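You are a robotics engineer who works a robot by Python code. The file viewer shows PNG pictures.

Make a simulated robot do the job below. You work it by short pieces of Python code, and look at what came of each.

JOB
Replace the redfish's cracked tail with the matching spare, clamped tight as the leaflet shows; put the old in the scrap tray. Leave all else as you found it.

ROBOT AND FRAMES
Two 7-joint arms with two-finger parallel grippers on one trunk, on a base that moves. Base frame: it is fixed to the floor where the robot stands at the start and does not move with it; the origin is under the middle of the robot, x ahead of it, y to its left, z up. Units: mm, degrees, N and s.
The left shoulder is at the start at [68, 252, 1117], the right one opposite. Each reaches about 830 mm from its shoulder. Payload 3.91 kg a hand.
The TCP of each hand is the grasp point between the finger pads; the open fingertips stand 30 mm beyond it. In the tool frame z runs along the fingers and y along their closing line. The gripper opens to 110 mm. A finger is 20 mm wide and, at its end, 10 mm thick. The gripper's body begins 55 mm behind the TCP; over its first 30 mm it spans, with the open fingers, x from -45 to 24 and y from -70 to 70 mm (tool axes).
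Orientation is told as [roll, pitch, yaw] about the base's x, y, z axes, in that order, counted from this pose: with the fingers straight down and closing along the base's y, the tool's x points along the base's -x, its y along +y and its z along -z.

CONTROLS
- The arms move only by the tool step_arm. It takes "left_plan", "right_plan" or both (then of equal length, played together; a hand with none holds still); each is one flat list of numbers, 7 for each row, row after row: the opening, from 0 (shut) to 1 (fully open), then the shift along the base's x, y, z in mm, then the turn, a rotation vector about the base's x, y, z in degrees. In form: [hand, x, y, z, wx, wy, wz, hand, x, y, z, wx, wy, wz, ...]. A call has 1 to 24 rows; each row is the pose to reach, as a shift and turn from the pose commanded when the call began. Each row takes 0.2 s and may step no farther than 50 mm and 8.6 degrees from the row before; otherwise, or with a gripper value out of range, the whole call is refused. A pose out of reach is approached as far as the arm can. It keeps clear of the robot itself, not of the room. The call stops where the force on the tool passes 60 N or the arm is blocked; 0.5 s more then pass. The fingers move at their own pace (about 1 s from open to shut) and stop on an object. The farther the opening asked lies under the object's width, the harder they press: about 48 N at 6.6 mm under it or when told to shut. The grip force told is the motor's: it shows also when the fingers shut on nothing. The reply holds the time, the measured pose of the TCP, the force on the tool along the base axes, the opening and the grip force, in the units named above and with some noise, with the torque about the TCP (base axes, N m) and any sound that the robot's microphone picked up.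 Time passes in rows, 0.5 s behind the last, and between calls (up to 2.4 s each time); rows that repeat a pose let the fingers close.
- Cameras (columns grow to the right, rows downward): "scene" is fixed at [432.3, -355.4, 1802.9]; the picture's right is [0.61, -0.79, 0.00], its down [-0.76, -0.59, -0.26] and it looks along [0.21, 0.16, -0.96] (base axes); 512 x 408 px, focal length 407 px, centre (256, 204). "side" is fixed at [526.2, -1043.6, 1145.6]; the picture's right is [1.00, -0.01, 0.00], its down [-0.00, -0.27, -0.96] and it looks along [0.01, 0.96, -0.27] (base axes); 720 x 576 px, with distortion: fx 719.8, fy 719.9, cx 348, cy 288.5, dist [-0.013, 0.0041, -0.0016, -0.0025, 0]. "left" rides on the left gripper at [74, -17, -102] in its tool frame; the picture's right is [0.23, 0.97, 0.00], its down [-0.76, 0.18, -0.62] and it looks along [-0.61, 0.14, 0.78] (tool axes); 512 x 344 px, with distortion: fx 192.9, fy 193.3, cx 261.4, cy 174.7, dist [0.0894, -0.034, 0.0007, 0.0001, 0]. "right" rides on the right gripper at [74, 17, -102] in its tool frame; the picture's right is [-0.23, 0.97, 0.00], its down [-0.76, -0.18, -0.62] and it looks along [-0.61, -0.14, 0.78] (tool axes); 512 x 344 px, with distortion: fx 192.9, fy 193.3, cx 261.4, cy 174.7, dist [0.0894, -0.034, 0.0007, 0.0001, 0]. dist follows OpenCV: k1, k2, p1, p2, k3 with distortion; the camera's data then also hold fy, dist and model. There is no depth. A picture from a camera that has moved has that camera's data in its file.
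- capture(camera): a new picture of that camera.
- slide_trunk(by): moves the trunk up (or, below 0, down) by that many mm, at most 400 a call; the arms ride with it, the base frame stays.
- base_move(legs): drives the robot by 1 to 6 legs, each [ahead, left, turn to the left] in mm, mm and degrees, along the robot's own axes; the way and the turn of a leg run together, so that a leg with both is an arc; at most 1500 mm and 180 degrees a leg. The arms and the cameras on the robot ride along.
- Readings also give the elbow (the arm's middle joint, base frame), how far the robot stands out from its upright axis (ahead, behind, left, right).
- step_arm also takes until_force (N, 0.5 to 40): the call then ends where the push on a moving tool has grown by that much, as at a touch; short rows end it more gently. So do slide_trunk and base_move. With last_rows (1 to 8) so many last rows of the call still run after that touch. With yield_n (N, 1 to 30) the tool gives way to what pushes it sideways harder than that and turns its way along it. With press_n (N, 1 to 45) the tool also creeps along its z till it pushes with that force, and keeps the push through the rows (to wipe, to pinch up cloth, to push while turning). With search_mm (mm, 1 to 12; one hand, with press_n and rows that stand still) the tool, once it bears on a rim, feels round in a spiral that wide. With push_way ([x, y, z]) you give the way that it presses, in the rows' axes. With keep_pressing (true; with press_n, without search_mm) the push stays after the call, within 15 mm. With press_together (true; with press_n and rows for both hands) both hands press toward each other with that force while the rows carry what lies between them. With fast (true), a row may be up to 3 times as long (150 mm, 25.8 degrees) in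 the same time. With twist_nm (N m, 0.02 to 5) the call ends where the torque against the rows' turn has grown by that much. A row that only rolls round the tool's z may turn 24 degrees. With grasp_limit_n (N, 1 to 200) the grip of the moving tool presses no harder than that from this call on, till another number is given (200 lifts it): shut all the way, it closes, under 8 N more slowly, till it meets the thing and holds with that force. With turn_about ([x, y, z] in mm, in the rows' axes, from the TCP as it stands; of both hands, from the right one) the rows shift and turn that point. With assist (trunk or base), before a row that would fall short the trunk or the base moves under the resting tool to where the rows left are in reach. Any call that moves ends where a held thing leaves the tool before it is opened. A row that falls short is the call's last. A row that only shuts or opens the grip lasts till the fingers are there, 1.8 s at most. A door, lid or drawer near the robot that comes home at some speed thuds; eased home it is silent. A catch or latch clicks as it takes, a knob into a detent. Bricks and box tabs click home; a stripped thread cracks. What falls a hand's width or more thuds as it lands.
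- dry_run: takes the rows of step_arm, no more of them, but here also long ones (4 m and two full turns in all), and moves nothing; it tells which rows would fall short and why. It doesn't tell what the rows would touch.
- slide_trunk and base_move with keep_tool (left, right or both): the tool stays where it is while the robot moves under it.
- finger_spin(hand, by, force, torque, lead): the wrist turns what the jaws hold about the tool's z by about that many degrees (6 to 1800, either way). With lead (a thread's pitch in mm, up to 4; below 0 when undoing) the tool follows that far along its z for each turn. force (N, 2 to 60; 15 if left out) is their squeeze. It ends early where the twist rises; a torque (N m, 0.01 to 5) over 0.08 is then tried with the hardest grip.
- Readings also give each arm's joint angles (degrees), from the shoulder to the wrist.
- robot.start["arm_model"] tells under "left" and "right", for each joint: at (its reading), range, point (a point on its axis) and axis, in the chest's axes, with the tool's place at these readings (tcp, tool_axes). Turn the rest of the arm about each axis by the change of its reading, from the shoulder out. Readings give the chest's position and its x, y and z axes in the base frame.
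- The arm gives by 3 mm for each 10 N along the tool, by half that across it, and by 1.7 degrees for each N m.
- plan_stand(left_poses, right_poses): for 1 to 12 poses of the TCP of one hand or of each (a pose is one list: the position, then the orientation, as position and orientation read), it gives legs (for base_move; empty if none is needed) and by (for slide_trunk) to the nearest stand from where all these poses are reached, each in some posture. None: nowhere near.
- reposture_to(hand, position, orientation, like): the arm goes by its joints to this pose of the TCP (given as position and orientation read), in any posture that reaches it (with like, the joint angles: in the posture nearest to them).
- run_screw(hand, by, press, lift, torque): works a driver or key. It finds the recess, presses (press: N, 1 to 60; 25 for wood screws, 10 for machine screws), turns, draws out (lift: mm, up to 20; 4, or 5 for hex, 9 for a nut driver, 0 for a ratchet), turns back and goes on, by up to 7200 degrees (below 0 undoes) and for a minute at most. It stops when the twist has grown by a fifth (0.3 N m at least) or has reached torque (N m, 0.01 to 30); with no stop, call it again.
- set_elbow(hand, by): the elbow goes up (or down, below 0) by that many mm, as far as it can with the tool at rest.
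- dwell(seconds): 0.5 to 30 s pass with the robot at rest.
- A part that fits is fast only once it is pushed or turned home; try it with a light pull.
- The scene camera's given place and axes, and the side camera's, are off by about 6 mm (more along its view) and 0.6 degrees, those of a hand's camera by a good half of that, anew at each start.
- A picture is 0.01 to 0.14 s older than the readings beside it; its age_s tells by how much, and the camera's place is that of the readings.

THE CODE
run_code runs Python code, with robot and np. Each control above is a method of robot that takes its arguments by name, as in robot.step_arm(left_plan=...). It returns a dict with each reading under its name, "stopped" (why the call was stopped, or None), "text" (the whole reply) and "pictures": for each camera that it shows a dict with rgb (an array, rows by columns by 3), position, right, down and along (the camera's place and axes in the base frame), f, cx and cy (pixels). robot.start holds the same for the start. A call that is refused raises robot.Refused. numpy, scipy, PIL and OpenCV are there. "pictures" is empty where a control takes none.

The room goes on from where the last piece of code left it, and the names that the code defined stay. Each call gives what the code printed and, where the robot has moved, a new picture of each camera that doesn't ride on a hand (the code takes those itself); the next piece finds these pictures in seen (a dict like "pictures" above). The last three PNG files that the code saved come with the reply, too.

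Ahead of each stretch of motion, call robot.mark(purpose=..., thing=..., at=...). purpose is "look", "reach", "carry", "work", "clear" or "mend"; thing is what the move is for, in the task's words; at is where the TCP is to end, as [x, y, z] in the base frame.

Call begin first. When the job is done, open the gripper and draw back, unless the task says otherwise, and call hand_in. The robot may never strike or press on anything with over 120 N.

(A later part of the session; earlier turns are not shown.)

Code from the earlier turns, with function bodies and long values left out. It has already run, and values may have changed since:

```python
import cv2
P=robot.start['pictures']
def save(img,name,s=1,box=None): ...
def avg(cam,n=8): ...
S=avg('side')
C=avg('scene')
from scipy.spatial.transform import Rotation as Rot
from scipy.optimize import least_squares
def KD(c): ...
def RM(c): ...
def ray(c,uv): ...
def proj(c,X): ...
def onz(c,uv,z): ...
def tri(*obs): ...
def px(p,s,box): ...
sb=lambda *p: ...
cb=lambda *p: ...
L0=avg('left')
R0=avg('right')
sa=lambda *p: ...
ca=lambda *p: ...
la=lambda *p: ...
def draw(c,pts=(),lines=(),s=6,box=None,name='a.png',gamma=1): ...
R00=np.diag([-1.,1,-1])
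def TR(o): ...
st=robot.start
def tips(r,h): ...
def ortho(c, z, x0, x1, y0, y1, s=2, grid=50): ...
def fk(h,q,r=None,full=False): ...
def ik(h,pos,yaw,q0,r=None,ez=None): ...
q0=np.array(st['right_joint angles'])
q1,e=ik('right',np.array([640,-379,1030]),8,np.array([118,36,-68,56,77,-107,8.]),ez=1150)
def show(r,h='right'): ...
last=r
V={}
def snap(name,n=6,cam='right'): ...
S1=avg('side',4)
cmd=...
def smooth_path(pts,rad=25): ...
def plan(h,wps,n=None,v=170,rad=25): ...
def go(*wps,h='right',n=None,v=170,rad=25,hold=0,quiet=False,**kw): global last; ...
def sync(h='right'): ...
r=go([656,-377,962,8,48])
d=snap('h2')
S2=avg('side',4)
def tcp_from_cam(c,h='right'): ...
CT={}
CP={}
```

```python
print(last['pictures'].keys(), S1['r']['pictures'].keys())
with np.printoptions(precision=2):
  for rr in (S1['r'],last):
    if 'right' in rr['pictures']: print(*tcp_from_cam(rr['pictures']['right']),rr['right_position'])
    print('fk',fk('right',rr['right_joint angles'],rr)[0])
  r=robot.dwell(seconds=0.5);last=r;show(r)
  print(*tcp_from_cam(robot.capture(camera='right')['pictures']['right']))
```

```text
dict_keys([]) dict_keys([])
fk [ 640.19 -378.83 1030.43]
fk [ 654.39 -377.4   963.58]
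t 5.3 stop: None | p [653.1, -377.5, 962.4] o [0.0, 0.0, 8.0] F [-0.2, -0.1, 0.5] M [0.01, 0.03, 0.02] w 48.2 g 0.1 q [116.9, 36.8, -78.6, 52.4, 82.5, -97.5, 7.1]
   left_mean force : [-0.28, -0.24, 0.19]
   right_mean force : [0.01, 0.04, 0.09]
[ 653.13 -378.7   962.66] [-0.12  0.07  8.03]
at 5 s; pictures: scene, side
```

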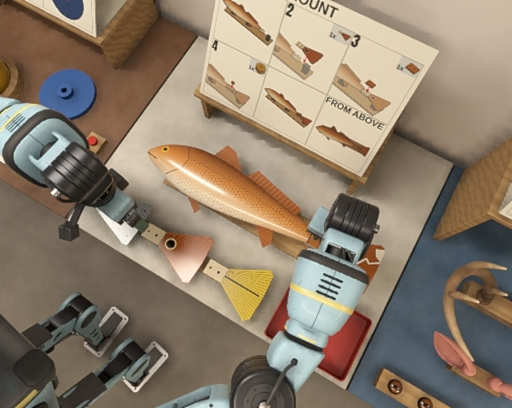

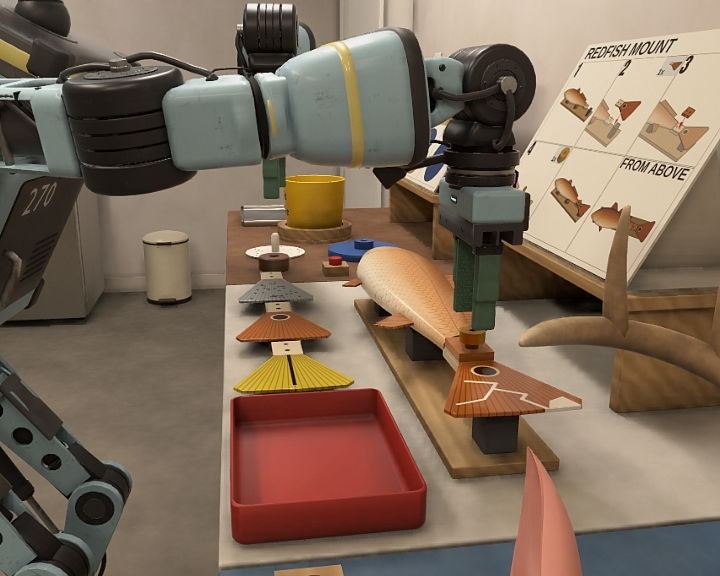

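```python
h1=lambda *p:px(p,7,(140,60)); h2=lambda *p:px(p,6,(170,70)); r0=lambda *p:px(p,4,(190,30)); r0f=lambda *p:px(p,4,(100,100))
R0['tcp']=np.array(st['right_position']);R0['ori']=np.array(st['right_orientation']);R0['w']=109.8;V['h0']=R0
OBS=[]
def add(n,**k):
    for v,uv in k.items(): OBS.append((n,v,np.array(uv,float)))
add('nut',S=sb(376,180),C=cb(364,328),h1=h1(901,432),h2=h2(591,408))
add('eye',S=sb(452,427),C=cb(479,420),h1=h1(680,421),h2=h2(343,382))
add('pin',C=cb(285,301),h1=h1(1019,361),h2=h2(727,320))
add('cA',S=sb(325,487),C=cb(500,545),h1=h1(517,302),h2=h2(152,254))
add('cB',S=sb(515,500),C=cb(575,475),h1=h1(526,457),h2=h2(175,418))
add('cJ',S=sb(500,535),C=cb(605,522),h1=h1(456,437),h2=h2(92,398))
add('cL',S=sb(450,595),C=cb(643,603),h1=h1(315,385))
add('cE',S=sb(277,629),C=cb(622,703),h1=h1(191,234))
add('z1',S=sb(700,568),C=cb(691,473),h1=h1(432,569),h2=h2(73,536))
add('z2',S=sb(672,594),C=cb(712,510),h1=h1(373,549))
add('chip',S=sb(917,578),C=cb(768,392),h1=h1(450,697),h2=h2(103,667))
add('bN',S=sb(256,1010),C=cb(570,712),h1=h1(310,148),h0=r0(301,688))
add('pNL',S=sb(296,324),C=cb(381,416),h1=h1(783,308),h2=h2(458,268))
add('pNR',S=sb(503,311),h2=h2(519,468),h1=h1(832,503))
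add('pFL',S=sb(213,229),C=cb(222,338),h2=h2(778,178),h1=h1(1062,233))
add('pFR',C=cb(277,232),h1=h1(1090,438))
for n,a,b,c in pts_ if False else [('s1',(339,221),(294,255),(1004,340)),('s2',(342,242),(332,276),(942,333)),('seye',(351,286),(403,319),(821,320)),('y1',(379,420),(602,438),(475,281)),('y2',(387,450),(642,461),(403,274)),('snL',(280,260),(341,325),(891,267)),('snR',(408,257),(380,263),(896,384)),('seL',(276,212),(257,275),(1038,282)),('seR',(399,208),(299,213),(1032,397)),('bF',(721,198),(367,7),(1086,617))]:
    add(n,S=sa(*a),C=ca(*b),L=la(*c))
add('s1',h0=r0(1208,239));add('s2',h0=r0(1151,258));add('seye',h0=r0(1046,292));add('y1',h0=r0(778,381));add('y2',h0=r0(730,397));add('pin',L=la(70,755))
# finger points: (pose name, camera, tool point, uv)
FO=[('h0','H',(10,54.9,30),r0f(925,72)),('h0','H',(-10,54.9,30),r0f(926,170)),('h0','H',(10,-54.9,30),r0f(347,198)),('h0','H',(-10,-54.9,30),r0f(392,275)),
('h2','H',(10,24.1,30),h2(711,344)),('h2','H',(10,-24.1,30),h2(328,433)),('h2','H',(-10,-24.1,30),h2(376,538)),
('h2','S',(10,24.1,30),px((265,366),6,(410,250))),('h2','S',(10,-34.1,30),px((385,476),6,(410,250))),('h2','S',(-10,-34.1,30),px((505,470),6,(410,250))),
('h0','S',(10,54.9,30),px((373,487),4,(0,40))),('h0','S',(10,-64.9,30),px((166,547),4,(0,40)))]
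FIX={'S':S,'C':C,'L':L0}
CPn=np.array([74,17,-102.])
def mkcam(c,pos,M):
    d=dict(c);d['position']=pos;d['right'],d['down'],d['along']=M.T;return d
def fproj(c,pos,M,X):
    Y=(X-pos)@M;x,y=Y[0]/Y[2],Y[1]/Y[2];k=c.get('dist',np.zeros(5));r2=x*x+y*y;g=1+k[0]*r2+k[1]*r2*r2
    return np.array([c['f']*(x*g+2*k[2]*x*y+k[3]*(r2+2*x*x))+c['cx'],c.get('fy',c['f'])*(y*g+k[2]*(r2+2*y*y)+2*k[3]*x*y)+c['cy']])
def rv(a): return cv2.Rodrigues(np.radians(np.array(a,float)))[0]
PLANES=[['eye','cA','cB','cJ','cL','cE','z1','z2','chip'],['pin','pNL','pNR','pFL','pFR'],['s1','s2','seye','y1','y2','snL','snR','seL','seR'],['bN','bF']]
def bundle(verbose=True):
    global PT,CAM,TOOL,HP,HM
    hv=sorted({v for n,v,u in OBS if v not in FIX}); names=sorted({n for n,v,u in OBS})
    allc={**FIX,**V}; M0={k:RM(allc[k]) for k in list(FIX)+hv}
    X0=[tri(*[(allc[v],u) for n2,v,u in OBS if n2==n])[0] for n in names]
    cams=list(FIX)+hv; nc=len(cams)
    def unpack(x):
        hp=CPn+x[0:3];hm=CT['right']@rv(x[3:6]);cs={};tl={}
        for i,k in enumerate(cams):
            d=x[6+6*i:12+6*i]
            if k in FIX: cs[k]=(allc[k]['position']+d[:3],rv(d[3:])@M0[k])
            else:
                Mt=M0[k]@CT['right'].T;pt=allc[k]['position']-Mt@CPn+d[:3];Mt=rv(d[3:])@Mt
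                tl[k]=(pt,Mt);cs[k]=(pt+Mt@hp,Mt@hm)
        return hp,hm,cs,tl,dict(zip(names,x[6+6*nc:].reshape(-1,3)))
    def f(x):
        hp,hm,cs,tl,Pt=unpack(x);e=[]
        for n,v,u in OBS: e+=list((fproj(allc[v],*cs[v],Pt[n])-u)/.35)
        for k,cam,tp,u in FO:
            X=tl[k][0]+tl[k][1]@np.array(tp);v=k if cam=='H' else cam
            e+=list((fproj(allc[v],*cs[v],X)-u)/.7)
        e+=list(x[:3]/2.5)+list(x[3:6]/.3)
        for i,k in enumerate(cams):
            d=x[6+6*i:12+6*i]
            sp,sr=(5,.5) if k in 'SC' else (3,.3) if k=='L' else (.6,.08)
            e+=list(d[:3]/sp)+list(d[3:]/sr)
        for pl in PLANES:
            z=np.array([Pt[n][2] for n in pl]);e+=list((z-z.mean())/.15)
        return np.array(e)
    s=least_squares(f,np.r_[np.zeros(6+6*nc),np.ravel(X0)],loss='soft_l1',f_scale=1.5)
    HP,HM,cs,TOOL,PT=unpack(s.x);CAM={k:mkcam(allc[k],*cs[k]) for k in cs}
    with np.printoptions(precision=2):
        print('hand cam',s.x[:6],'rms',np.sqrt(np.mean(s.fun**2)))
        for i,k in enumerate(cams): print(k,s.x[6+6*i:12+6*i],TOOL[k][0] if k in TOOL else '')
        if verbose:
            for n in names: print(n,PT[n])
        for i,o in enumerate(OBS+FO):
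            if np.linalg.norm(s.fun[2*i:2*i+2])>2.2: print('res',o[:3],s.fun[2*i:2*i+2])
bundle()
```

```text
hand cam [ 0.15  2.3  -1.48  0.13  0.15  0.43] rms 0.7798340646442593
S [ 1.21  0.35  1.38  0.04 -0.01  0.3 ] 
C [ 4.4  -0.89 -5.21  0.46 -0.09  0.76] 
L [-2.58 -1.21 -2.63  0.28  0.13  0.04] 
h0 [ 0.11 -0.01 -0.2   0.05  0.02 -0.07] [ 305.94 -419.58 1111.4 ]
h1 [ 0.01  0.29 -0.24  0.02  0.01 -0.01] [ 639.93 -378.09 1029.04]
h2 [-0.09 -0.22  0.72 -0.04 -0.03  0.02] [ 654.1  -376.83  962.42]
bF [545.25  37.71 828.54]
bN [ 623.54 -483.05  828.57]
cA [ 638.44 -433.66  889.35]
cB [ 666.28 -438.91  889.32]
cE [ 623.22 -484.77  889.35]
cJ [ 661.48 -451.36  889.26]
cL [ 649.78 -473.54  889.34]
chip [ 718.57 -468.64  889.32]
eye [ 662.21 -409.33  889.3 ]
nut [ 656.29 -368.56  916.61]
pFL [ 633.5  -340.05  898.19]
pFR [ 668.64 -334.16  898.23]
pNL [ 641.19 -386.73  898.23]
pNR [ 675.83 -381.67  898.26]
pin [ 653.34 -347.17  898.25]
s1 [431.27 -23.56 839.96]
s2 [434.32 -45.14 839.97]
seL [411.72 -15.8  839.98]
seR [447.95 -10.11 839.95]
seye [440.11 -85.81 839.97]
snL [418.57 -64.14 840.01]
snR [454.39 -58.87 839.97]
y1 [ 456.38 -195.97  839.96]
y2 [ 459.87 -217.68  839.98]
z1 [ 687.97 -463.86  889.26]
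z2 [ 682.05 -473.64  889.36]
res ('cJ', 'C', array([355.19, 264.81])) [-1.25 -1.96]
res ('bN', 'h0', array([264.88, 201.62])) [-2.88 -3.21]
res ('pNL', 'C', array([327.19, 251.56])) [-2.1   2.76]
res ('bF', 'L', array([271.12, 153.88])) [-0.09  4.13]
res ('h2', 'H', (-10, -24.1, 30)) [1.1  3.43]
res ('h2', 'S', (10, 24.1, 30)) [ 2.15 -0.55]
at 5 s; pictures: none, as the robot has not moved
```

```python
def rel(*d): return list(cmd['right']['p']+np.array(d,float))
def toolcam(c=None):  # hand camera in tool frame
    return mkcam(c or R0,HP,HM)
def pose(d):  # tool pose from a hand picture's camera data
    Mt=RM(d)@CT['right'].T; return d['position']-Mt@CPn,Mt
def wcam(d):
    p,M=pose(d); return mkcam(d,p+M@HP,M@HM)
robot.mark(purpose='reach',thing='thumb nut of the tail clamp',at=[656,-369,933])
r=go(rel(2.2,8.3,-10)+[8,42],rel(2.2,8.3,-29.4)+[8,34],v=60,rad=8)
d=snap('h3'); print(pose(d)[0]); 
circ=lambda c,r,n=24:[np.array(c)+r*np.array([np.cos(a),np.sin(a),0]) for a in np.linspace(0,2*np.pi,n+1)]
draw(toolcam(d),[(0,0,16.4)],[circ((0,0,16.4),12.5)],s=8,box=(190,90,340,210),name='a.png')
def side(n=4):
    d=avg('side',n);c=dict(CAM['S']);c['rgb']=d['rgb'];return c
S3=side(); save(S3['rgb'],'b.png',8,(420,290,530,400))
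```

```text
t 6.7 stop: None | p [658.4, -368.2, 932.8] o [0.0, 0.0, 7.9] F [-0.1, 0.1, 1.0] M [-0.02, 0.0, 0.01] w 35.4 g 0.1 q [113.9, 35.8, -78.4, 52.0, 81.6, -94.7, 7.6]
   right joints allow a turn about the tool's z of : [160.0, -180.0]
[ 658.1 -367.4  932.2]
at 7 s; pictures: scene, side, a.png, b.png
```

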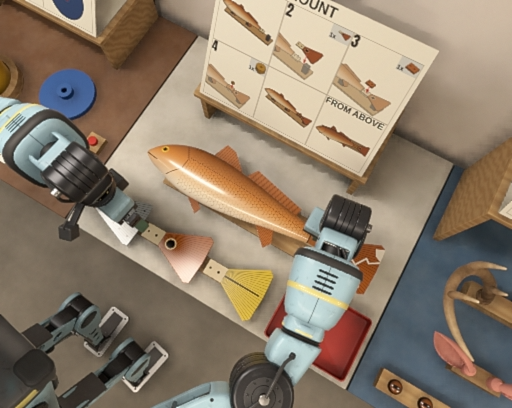

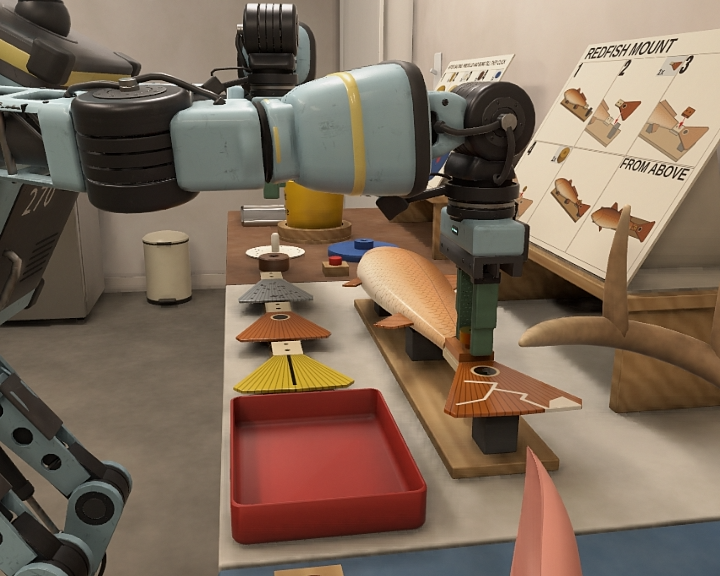

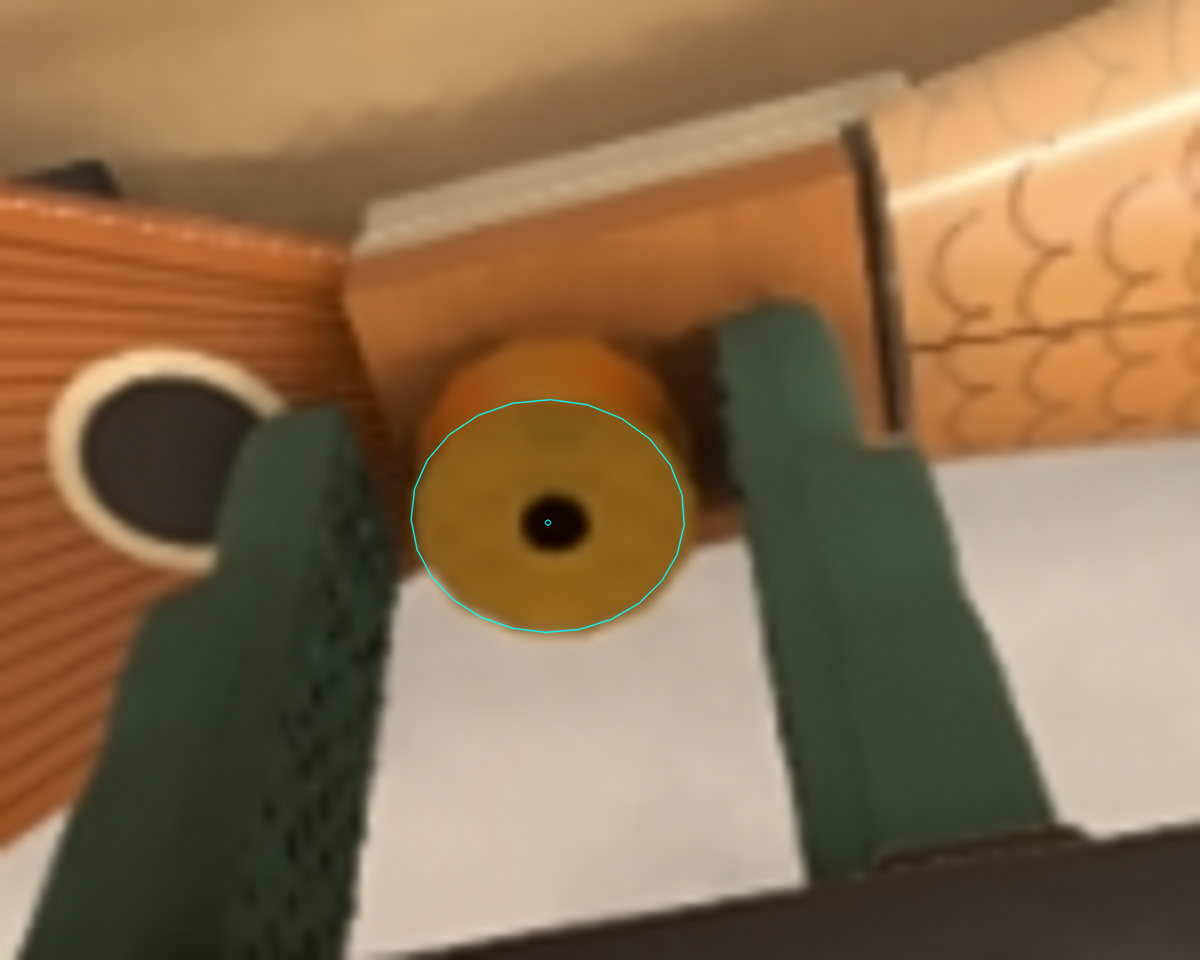

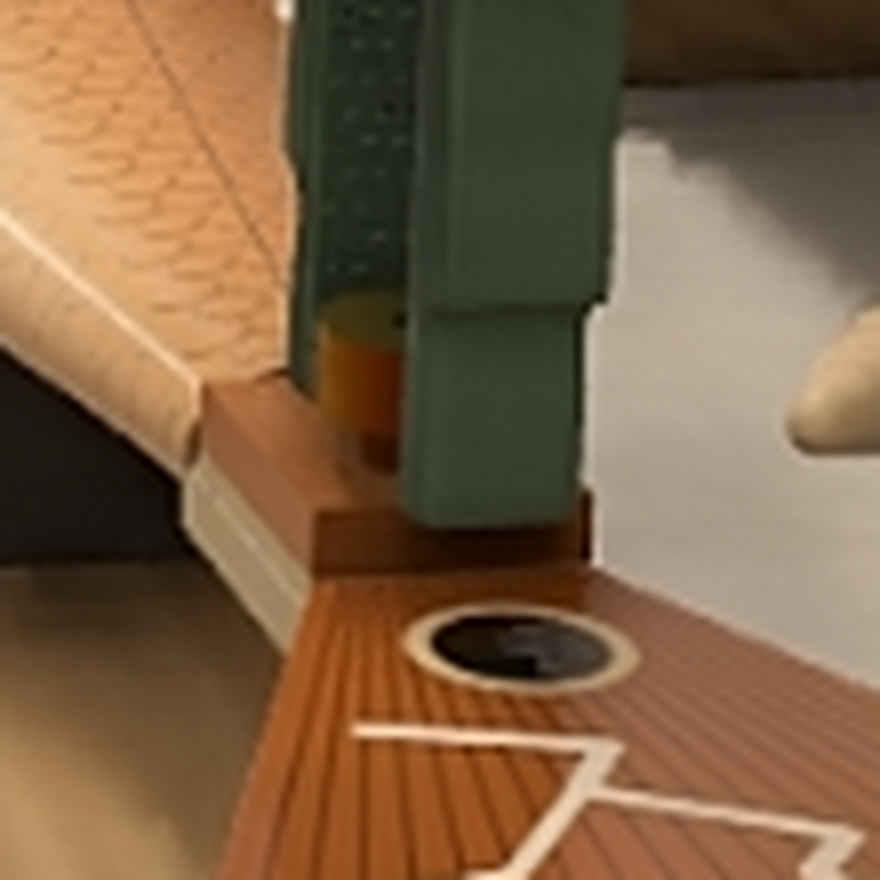

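```python
NUTCMD=cmd['right']['p'].copy()
robot.mark(purpose='work',thing='thumb nut: unscrew',at=[657,-368,940])
r=robot.finger_spin(hand='right',by=-720,force=20,torque=1.0,lead=-1.0);last=r;show(r)
d=snap('h4'); print(pose(d)[0])
draw(toolcam(d),[(0,0,16.4)],[circ((0,0,16.4),12.5)],s=8,box=(190,90,340,210),name='a.png')
S4=side(); save(S4['rgb'],'b.png',8,(420,290,530,400))
```

```text
t 40.9 stop: None | p [656.0, -370.0, 936.2] o [0.2, -0.6, 8.2] F [0.0, 0.2, 0.1] M [0.0, -0.02, -0.01] w 39.2 g 0.1 q [96.7, 25.8, -29.9, 53.5, 41.0, -111.9, -1.7]
   left_mean force : [0.02, -0.31, 0.18]
   right_mean force : [-0.55, 0.48, -2.08]
   fingers rolled : -720.0
   strokes : 6
[ 656.9 -367.7  934.7]
at 41 s; pictures: scene, side, a.png, b.png
```

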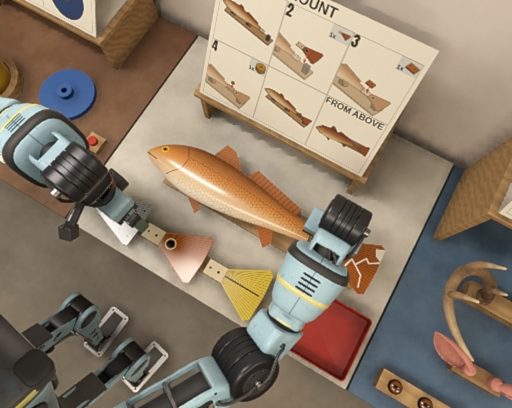

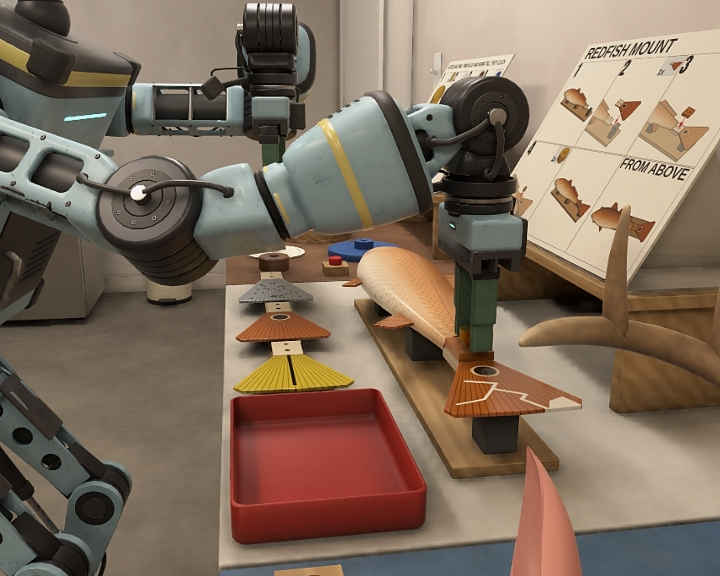

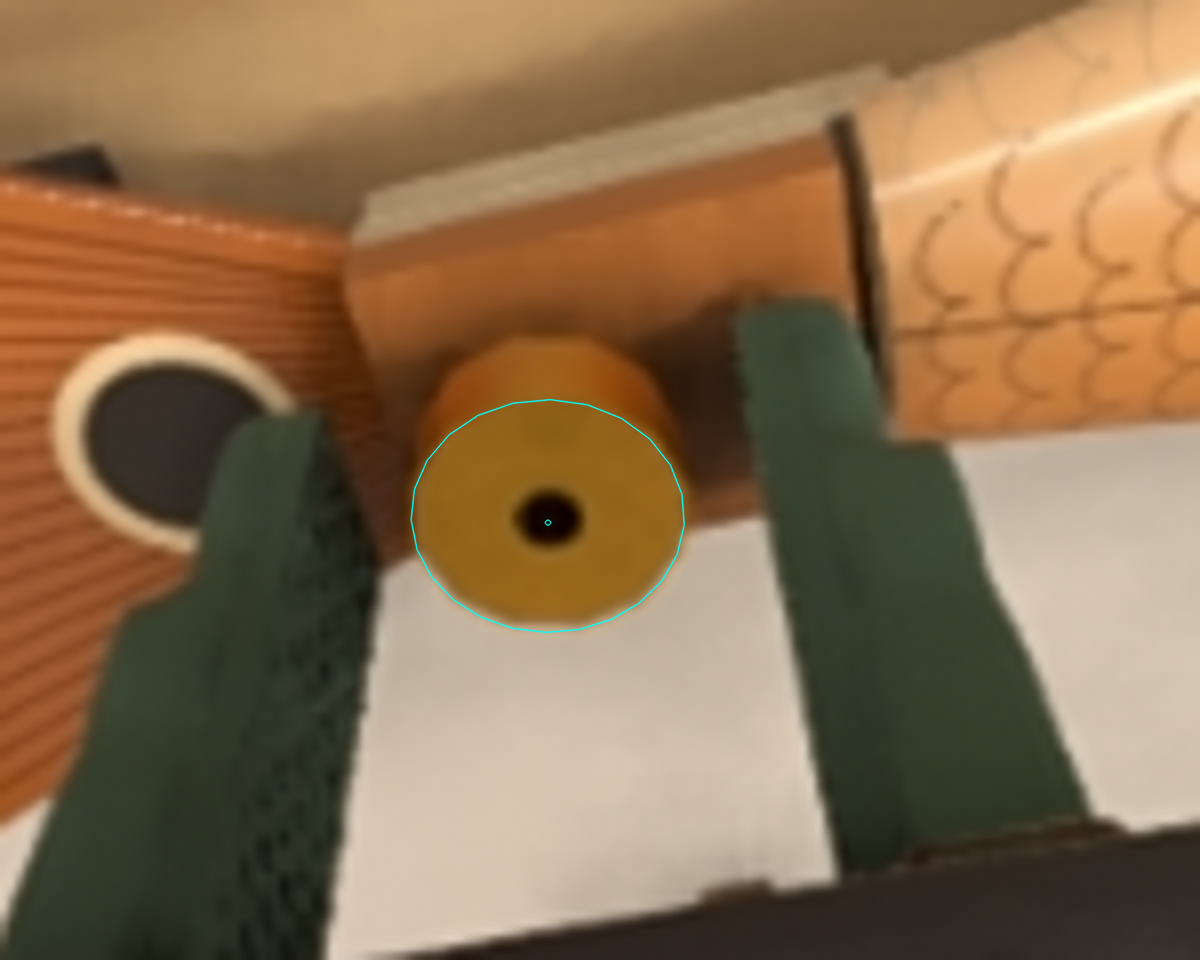

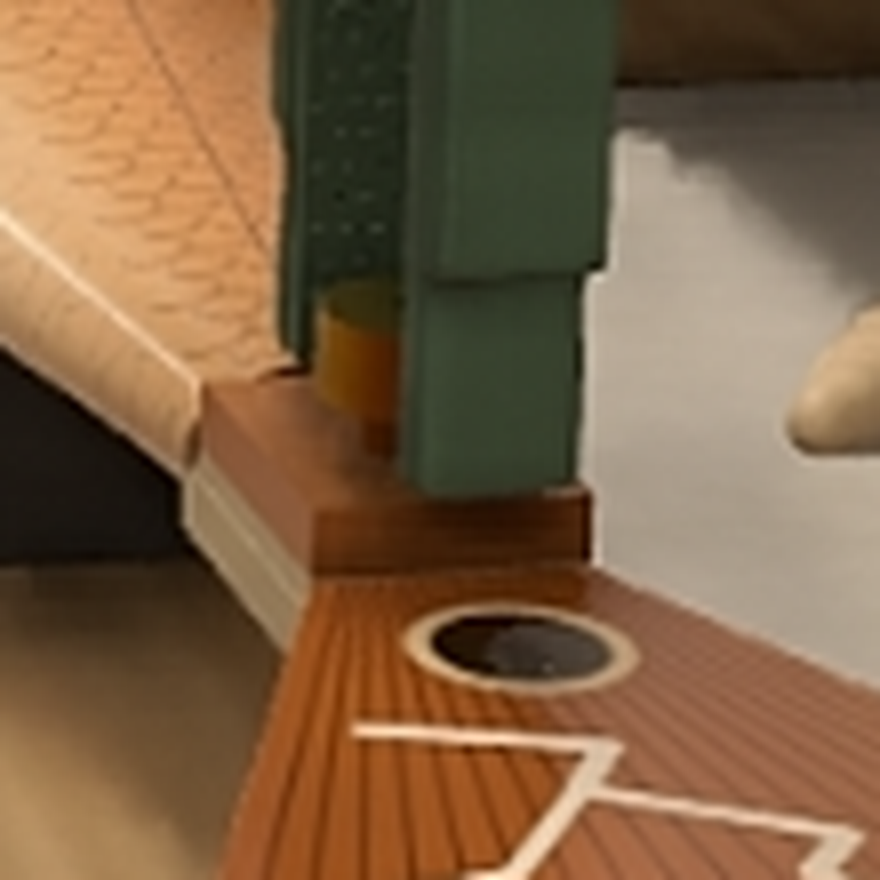

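```python
print(last['right_elbow'])
r=robot.finger_spin(hand='right',by=-1800,force=20,lead=-0.8);last=r;show(r);print(last['right_elbow'])
d=snap('h5'); print(pose(d)[0])
draw(toolcam(d),[(0,0,16.4)],[circ((0,0,16.4),12.5)],s=8,box=(190,90,340,210),name='a.png')
S5=side(); save(S5['rgb'],'b.png',8,(420,290,530,400))
```

```text
[363.7, -383.1, 1028.9]
t 75.3 stop: it has come off its thread and is still held | p [656.8, -370.3, 942.0] o [-0.5, -0.1, 168.5] F [0.4, 0.0, -0.7] M [-0.01, 0.0, 0.02] w 25.0 g 16.5 q [103.5, 31.7, -49.8, 52.7, 59.7, -106.2, -156.5]
   fingers rolled : -880.0
   strokes : 6
[359.6, -405.9, 1062.0]
[ 655.8 -369.5  940.4]
at 75 s; pictures: scene, side, a.png, b.png
```

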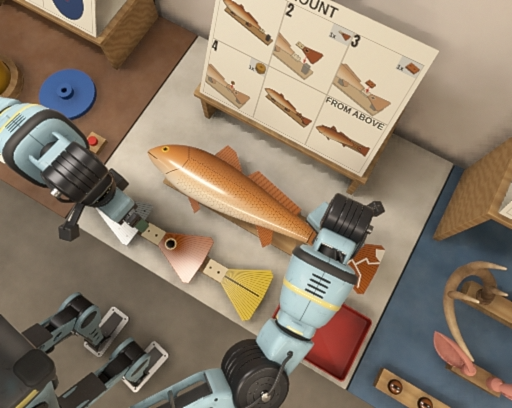

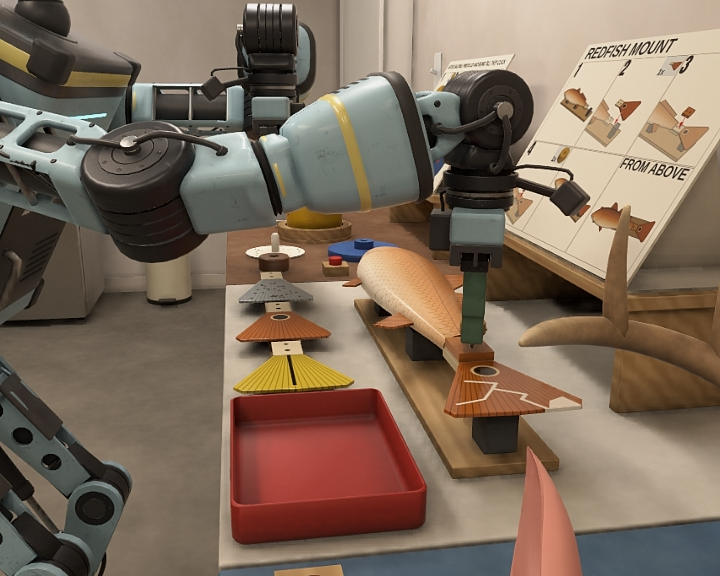

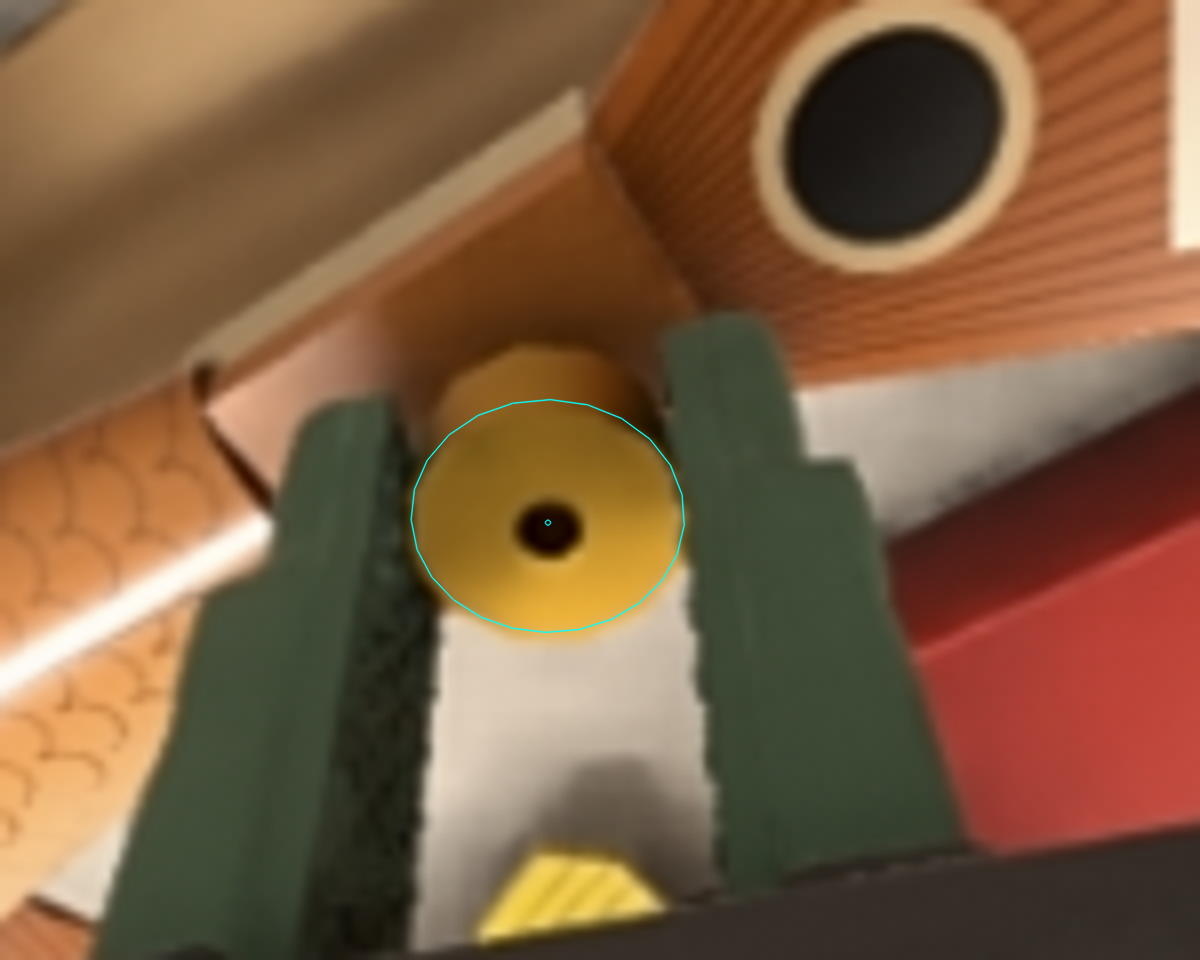

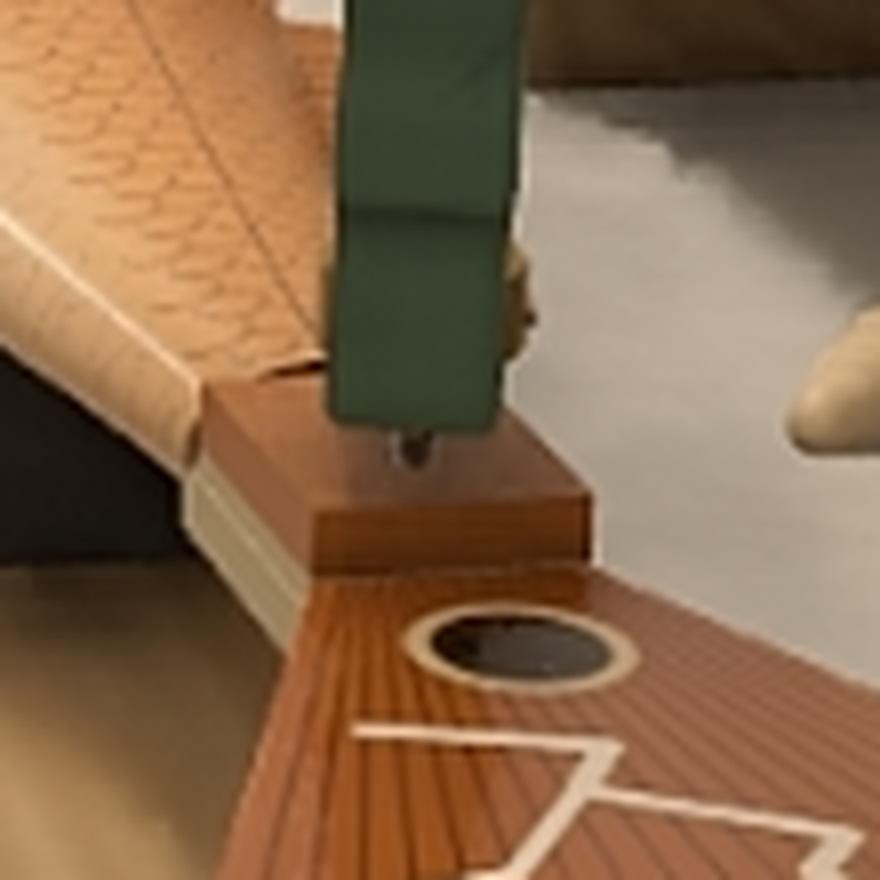

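```python
h8=lambda *p:px(p,8,(190,90))
OBS=[o for o in OBS if (o[0],o[1]) not in (('bN','h0'),('bF','L'),('pNL','C'))]
add('nut',h3=h8(555,522));add('pNL',h3=h8(347,298));add('pFL',h3=h8(853,166))
add('eye',h5=h8(895,135),h4=h8(182,442));add('pNR',h5=h8(587,155));add('pFR',h5=h8(207,412));add('pNL',h4=h8(347,286));add('pFL',h4=h8(838,160))
FO+=[('h3','H',(10,17.5,30),h8(717,315)),('h3','H',(10,-17.5,30),h8(338,403)),('h5','H',(10,12.5,30),h8(663,327)),('h5','H',(10,-12.5,30),h8(392,391))]
bundle()
Cc,Sc=CAM['C'],CAM['S']
for n,a,b in [('tray NL',(115,1228),(1262,1003)),('tray NR',(1078,1145),(1408,710)),('tray FR',(840,647),(1030,487)),('tray FL',(110,692),(873,767)),('anal',(822,322),(865,335)),('anal2',(890,338),(908,315)),('ycR',(720,602),(908,452)),('ycR2',(683,625),(917,484))]:
    print(n,*tri((Sc,sa(*a)),(Cc,ca(*b))))
print('anal h1',onz(CAM['h1'],(746/2,1),889),onz(CAM['h1'],(714/2,57/2),889),'tray h1',onz(CAM['h1'],(527/2,32/2),853),onz(CAM['h1'],(218/2,123/2),853))
for z in (816,818,820): print(z,proj(Sc,[*PT['bN'][:2],z]),sb(256,1068))
tc=toolcam();print('body end',onz(tc,(803/2,365/2),-56),onz(tc,(878/2,380/2),-56),onz(tc,(222/2,462/2),-56))
save(ortho(Cc,818,380,720,-460,-120,3,grid=25),'a.png')
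```

```text
hand cam [ 0.92  2.03 -0.98 -0.13  0.24  0.33] rms 0.6832370064772788
S [ 1.64 -0.05  1.46  0.04 -0.01  0.31] 
C [ 4.9  -0.93 -5.29  0.46 -0.09  0.81] 
L [-1.57  0.03 -3.93 -0.    0.24  0.04] 
h0 [ 0.22  0.1  -0.2   0.02 -0.01 -0.02] [ 306.05 -419.47 1111.4 ]
h1 [-0.06  0.65 -0.26  0.03  0.03 -0.03] [ 639.87 -377.73 1029.03]
h2 [ 0.23  0.15  0.65 -0.02 -0.02 -0.  ] [ 654.42 -376.46  962.35]
h3 [-0.63 -1.52 -0.49 -0.01  0.    0.  ] [ 657.48 -368.93  931.67]
h4 [-0.08 -0.64  0.3  -0.01 -0.    0.02] [ 656.78 -368.36  934.99]
h5 [ 0.19  0.67  0.23  0.01 -0.01  0.  ] [ 656.04 -368.8   940.6 ]
bF [546.02  38.35 828.41]
bN [ 623.93 -483.02  828.39]
cA [ 638.88 -433.5   889.22]
cB [ 666.75 -438.74  889.19]
cE [ 623.68 -484.63  889.22]
cJ [ 661.96 -451.19  889.13]
cL [ 650.25 -473.4   889.21]
chip [ 719.15 -468.44  889.2 ]
eye [ 662.44 -409.06  889.17]
nut [ 656.58 -368.4   916.45]
pFL [ 633.89 -339.74  898.05]
pFR [ 668.62 -334.16  898.1 ]
pNL [ 641.62 -386.48  898.1 ]
pNR [ 676.37 -381.68  898.1 ]
pin [ 653.64 -347.    898.09]
s1 [431.37 -23.69 839.94]
s2 [434.45 -45.22 839.94]
seL [411.92 -16.03 839.96]
seR [448.03 -10.35 839.93]
seye [440.3  -85.81 839.94]
snL [418.77 -64.2  839.98]
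snR [454.55 -58.94 839.94]
y1 [ 456.7  -195.9   839.93]
y2 [ 460.21 -217.63  839.95]
z1 [ 688.51 -463.68  889.13]
z2 [ 682.55 -473.48  889.23]
res ('cJ', 'C', array([355.19, 264.81])) [-1.31 -1.93]
res ('h2', 'H', (-10, -24.1, 30)) [1.44 3.55]
tray NL [ 448.4 -576.9  852. ] [1.4 1.4]
tray NR [ 590.  -557.   852.7] [0.9 0.9]
tray FR [ 562.8 -366.1  852.1] [0.6 0.6]
tray FL [ 419.6 -386.3  852. ] [1.5 1.5]
anal [ 564.2 -266.8  889. ] [0.6 0.6]
anal2 [ 581.3 -276.3  888.6] [2.8 2.8]
ycR [ 540.5 -312.   839.5] [0.6 0.6]
ycR2 [ 531.9 -324.4  839.3] [0.2 0.2]
anal h1 [ 565.  -265.5  889. ] [ 583.7 -275.5  889. ] tray h1 [ 565.4 -365.2  853. ] [ 592.8 -555.7  853. ]
816 [452.2 480.4] (452.25, 477.58333333333337)
818 [452.3 478.4] (452.25, 477.58333333333337)
820 [452.4 476.4] (452.25, 477.58333333333337)
body end [ 24.8  52.7 -56. ] [ 18.7  64.5 -56. ] [ 25.1 -51.3 -56. ]
at 75 s; pictures: a.png
```

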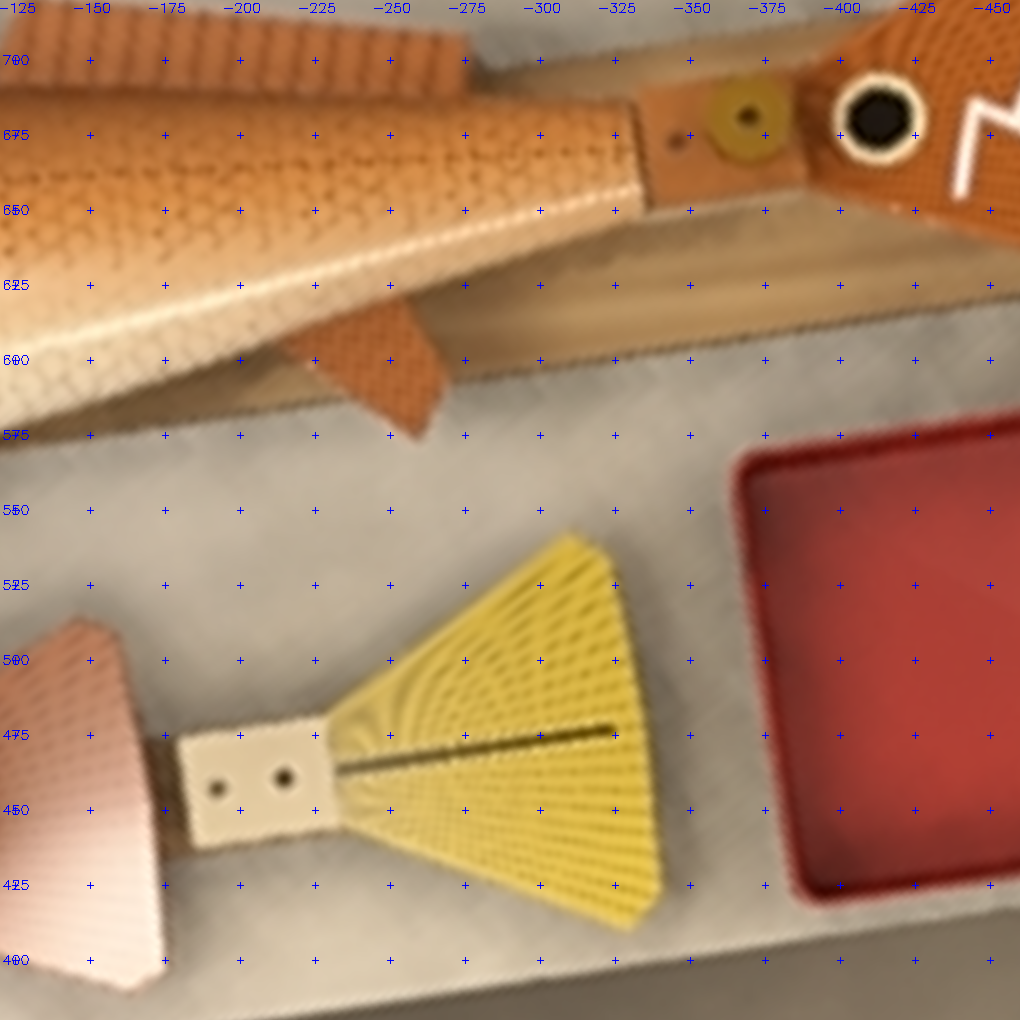

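```python
def go(*wps,h='right',n=None,v=170,rad=25,hold=0,quiet=False,tilt=None,other=None,**kw):
    global last
    rows,Q=plan(h,wps,n,v,rad)
    if tilt is not None:
        for i,rw in enumerate(rows):
            t=(i+1)/len(rows)
            rw[4:7]=np.degrees((Rot.from_rotvec(np.radians([tilt[0]*t,tilt[1]*t,0]))*Rot.from_rotvec(np.radians(rw[4:7]))).as_rotvec())
    rows=rows+[rows[-1]]*hold
    flat=lambda rows:[float(np.clip(x,0,1)) if i%7==0 else float(x) for i,x in enumerate(np.ravel(rows))]
    args={h+'_plan':flat(rows)}
    if other:
        r2,Q2=plan('left',other,len(rows)); args['left_plan']=flat(r2)
    r=robot.step_arm(**args,**kw)
    last=r; cmd[h]=dict(p=Q[-1,:3].copy(),yaw=Q[-1,3],w=Q[-1,4])
    if other: cmd['left']=dict(p=Q2[-1,:3].copy(),yaw=Q2[-1,3],w=Q2[-1,4])
    if r['stopped'] or 'press_n' in kw or 'yield_n' in kw: print('!! commanded pose must be re-measured')
    if not quiet: show(r,h)
    return r
def grip(w,n=1,**kw):
    global last
    r=robot.step_arm(right_plan=[w/110,0,0,0,0,0,0]*n,**kw);last=r;cmd['right']['w']=w;show(r);return r
cmd['right']=dict(p=np.array([656.2,-368.7,940.6]),yaw=168.5,w=0.)
robot.mark(purpose='carry',thing='thumb nut, to a clear spot on the table',at=[574,-322,853])
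r=go([656.2,-368.7,968,168.5],[574,-322,955,188.5],[574,-322,860],v=110,rad=22,grasp_limit_n=20)
d=snap('n1');print(pose(d)[0]);save(d['rgb'],'a.png',2)
S6=side();save(S6['rgb'],'b.png',6,(330,300,520,440))
```

```text
!! commanded pose must be re-measured
t 76.6 stop: stopped in row 4 (right hand): the held thing left the tool; the commanded pose is now the measured one | p [639.7, -359.9, 965.8] o [-0.4, 0.0, 172.8] F [0.1, -0.3, -0.4] M [-0.02, -0.02, 0.01] w 10.4 g 0.1 q [107.5, 36.5, -58.9, 60.4, 69.9, -106.2, -154.2]
   right joints allow a turn about the tool's z of : [330.0, -20.0]
   stopped in row 4 (right hand) : the held thing left the tool; the commanded pose is now the measured one
[ 639.9 -360.2  965.2]
at 77 s; pictures: scene, side, a.png, b.png
```

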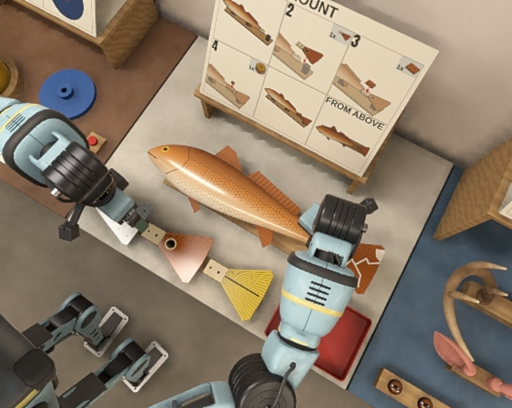

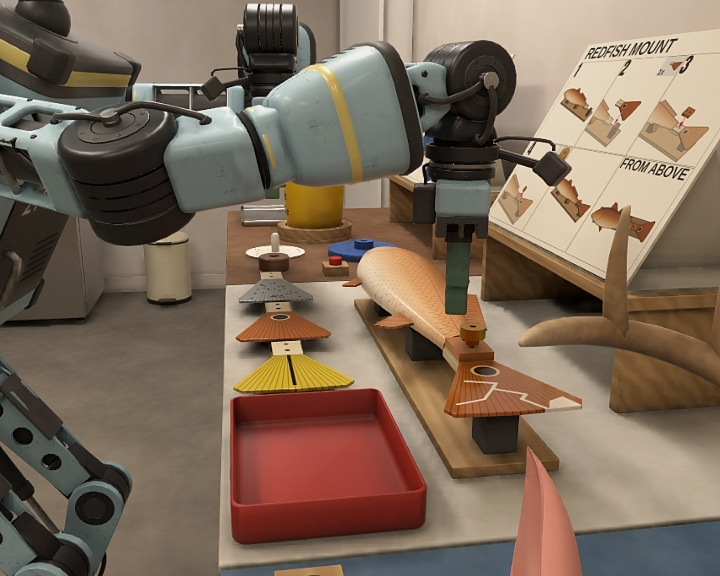

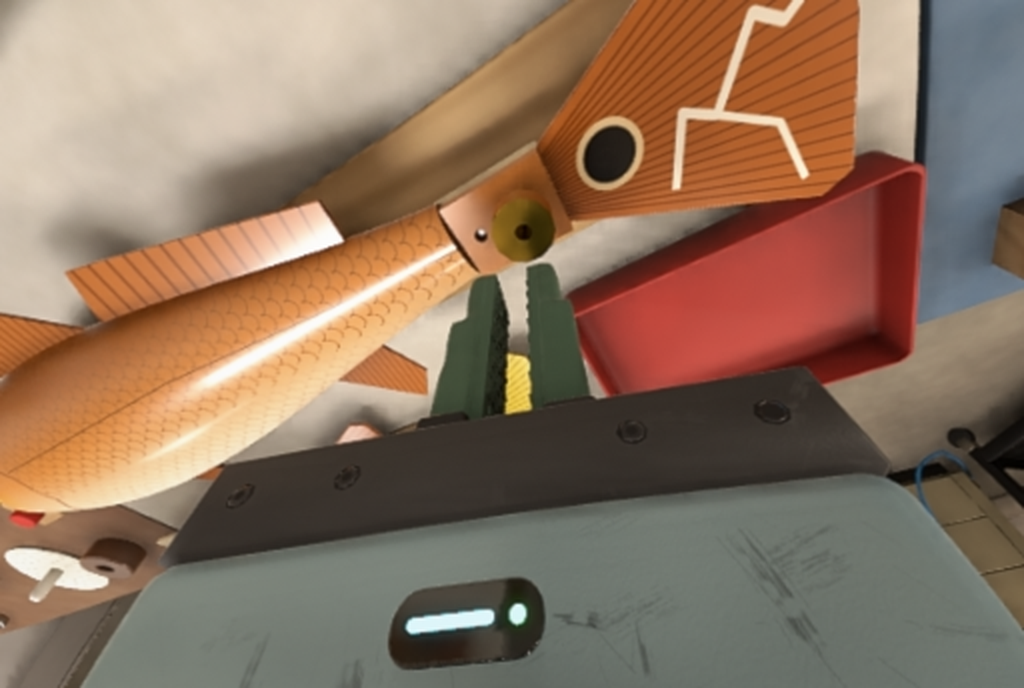

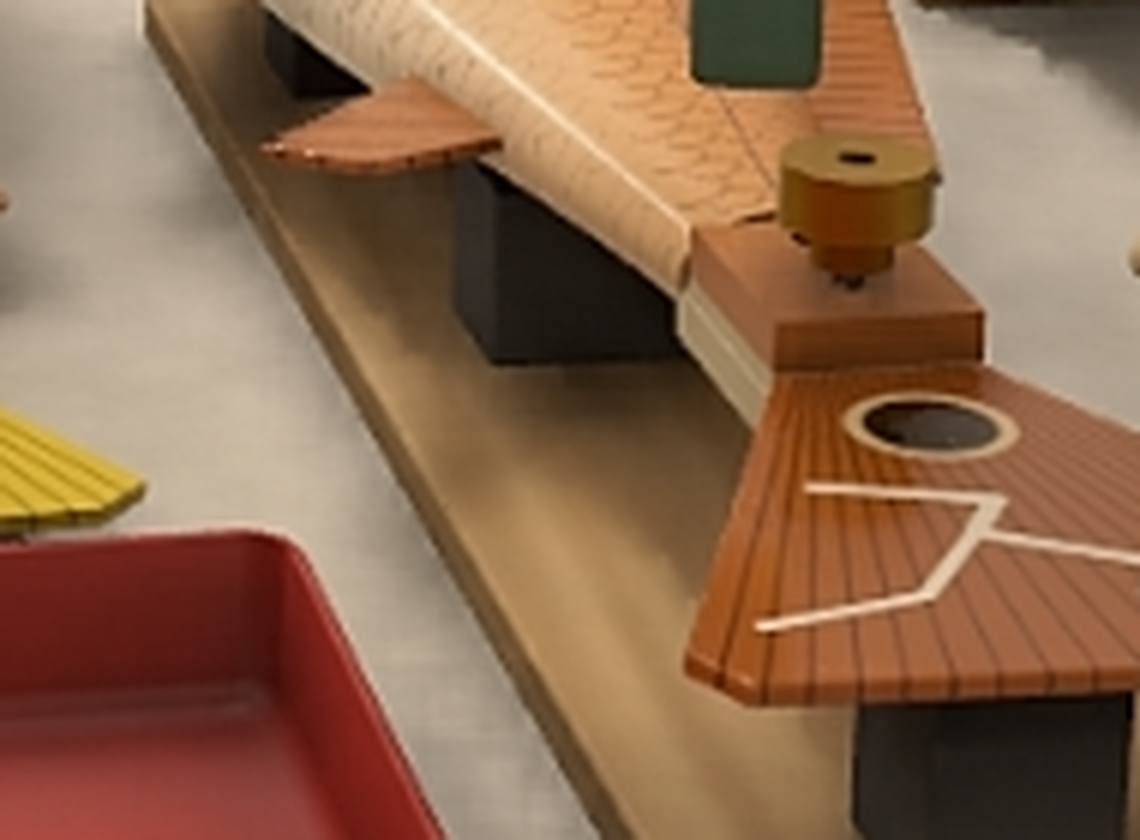

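```python
def locate(d,obs,verbose=True):
    # tool pose from known points; orientation near the camera's data
    p,M=pose(d)
    def f(x):
        Mt=rv(x[3:])@M;e=[]
        for n,u in obs:
            X=PT[n] if isinstance(n,str) else np.array(n)
            e+=list((fproj(d,p+x[:3]+Mt@HP,Mt@HM,X)-u)/.35)
        return e+list(x[:3]/1.0)+list(x[3:]/.08)
    s=least_squares(f,np.zeros(6));Mt=rv(s.x[3:])@M
    if verbose:
        with np.printoptions(precision=2): print('tool at',p+s.x[:3],'shift',s.x,'res',s.fun[:-6]*.35)
    return p+s.x[:3],Mt,mkcam(d,p+s.x[:3]+Mt@HP,Mt@HM)
f2=lambda *p:px(p,2,(0,0))
p,M,c=locate(V['n1'],[('eye',f2(610,153)),('cA',f2(677,189)),('cJ',f2(720,115)),('cL',f2(779,122)),('cE',f2(806,177)),('pin',f2(482,235))])
X,e=tri((c,f2(523,232)),(Sc,px((856,158),6,(330,300))));print(X,e)
cmd['right']=dict(p=p,yaw=172.8,w=36.)
robot.mark(purpose='mend',thing='thumb nut: grip it again on the stud',at=[X[0],X[1],X[2]+16])
r=go([X[0],X[1],962,170],[X[0],X[1],X[2]+16],n=11,rad=10,grasp_limit_n=200)
d=snap('n2'); print(pose(d)[0])
draw(toolcam(d),[(0,0,16)],[circ((0,0,16),12.7)],s=8,box=(190,90,340,210),name='a.png')
S5=side(); save(S5['rgb'],'b.png',8,(420,290,530,400))
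```

```text
tool at [ 641.31 -360.02  966.42] shift [ 1.36  0.21  1.2  -0.01 -0.01  0.12] res [ 0.03  1.5  -0.18  0.06 -0.98 -1.02  0.59 -0.5   0.26  0.13  0.23 -0.08]
[ 656.7 -367.9  920.1] [0.1 0.1]
t 79.3 stop: None | p [654.8, -368.4, 935.7] o [-0.4, -0.2, 170.1] F [0.3, 0.3, -1.4] M [-0.01, 0.02, -0.01] w 35.9 g 0.0 q [107.7, 34.7, -63.2, 53.4, 70.8, -100.8, -155.3]
   right joints allow a turn about the tool's z of : [340.0, -10.0]
[ 654.9 -368.5  934.5]
at 79 s; pictures: scene, side, a.png, b.png
```

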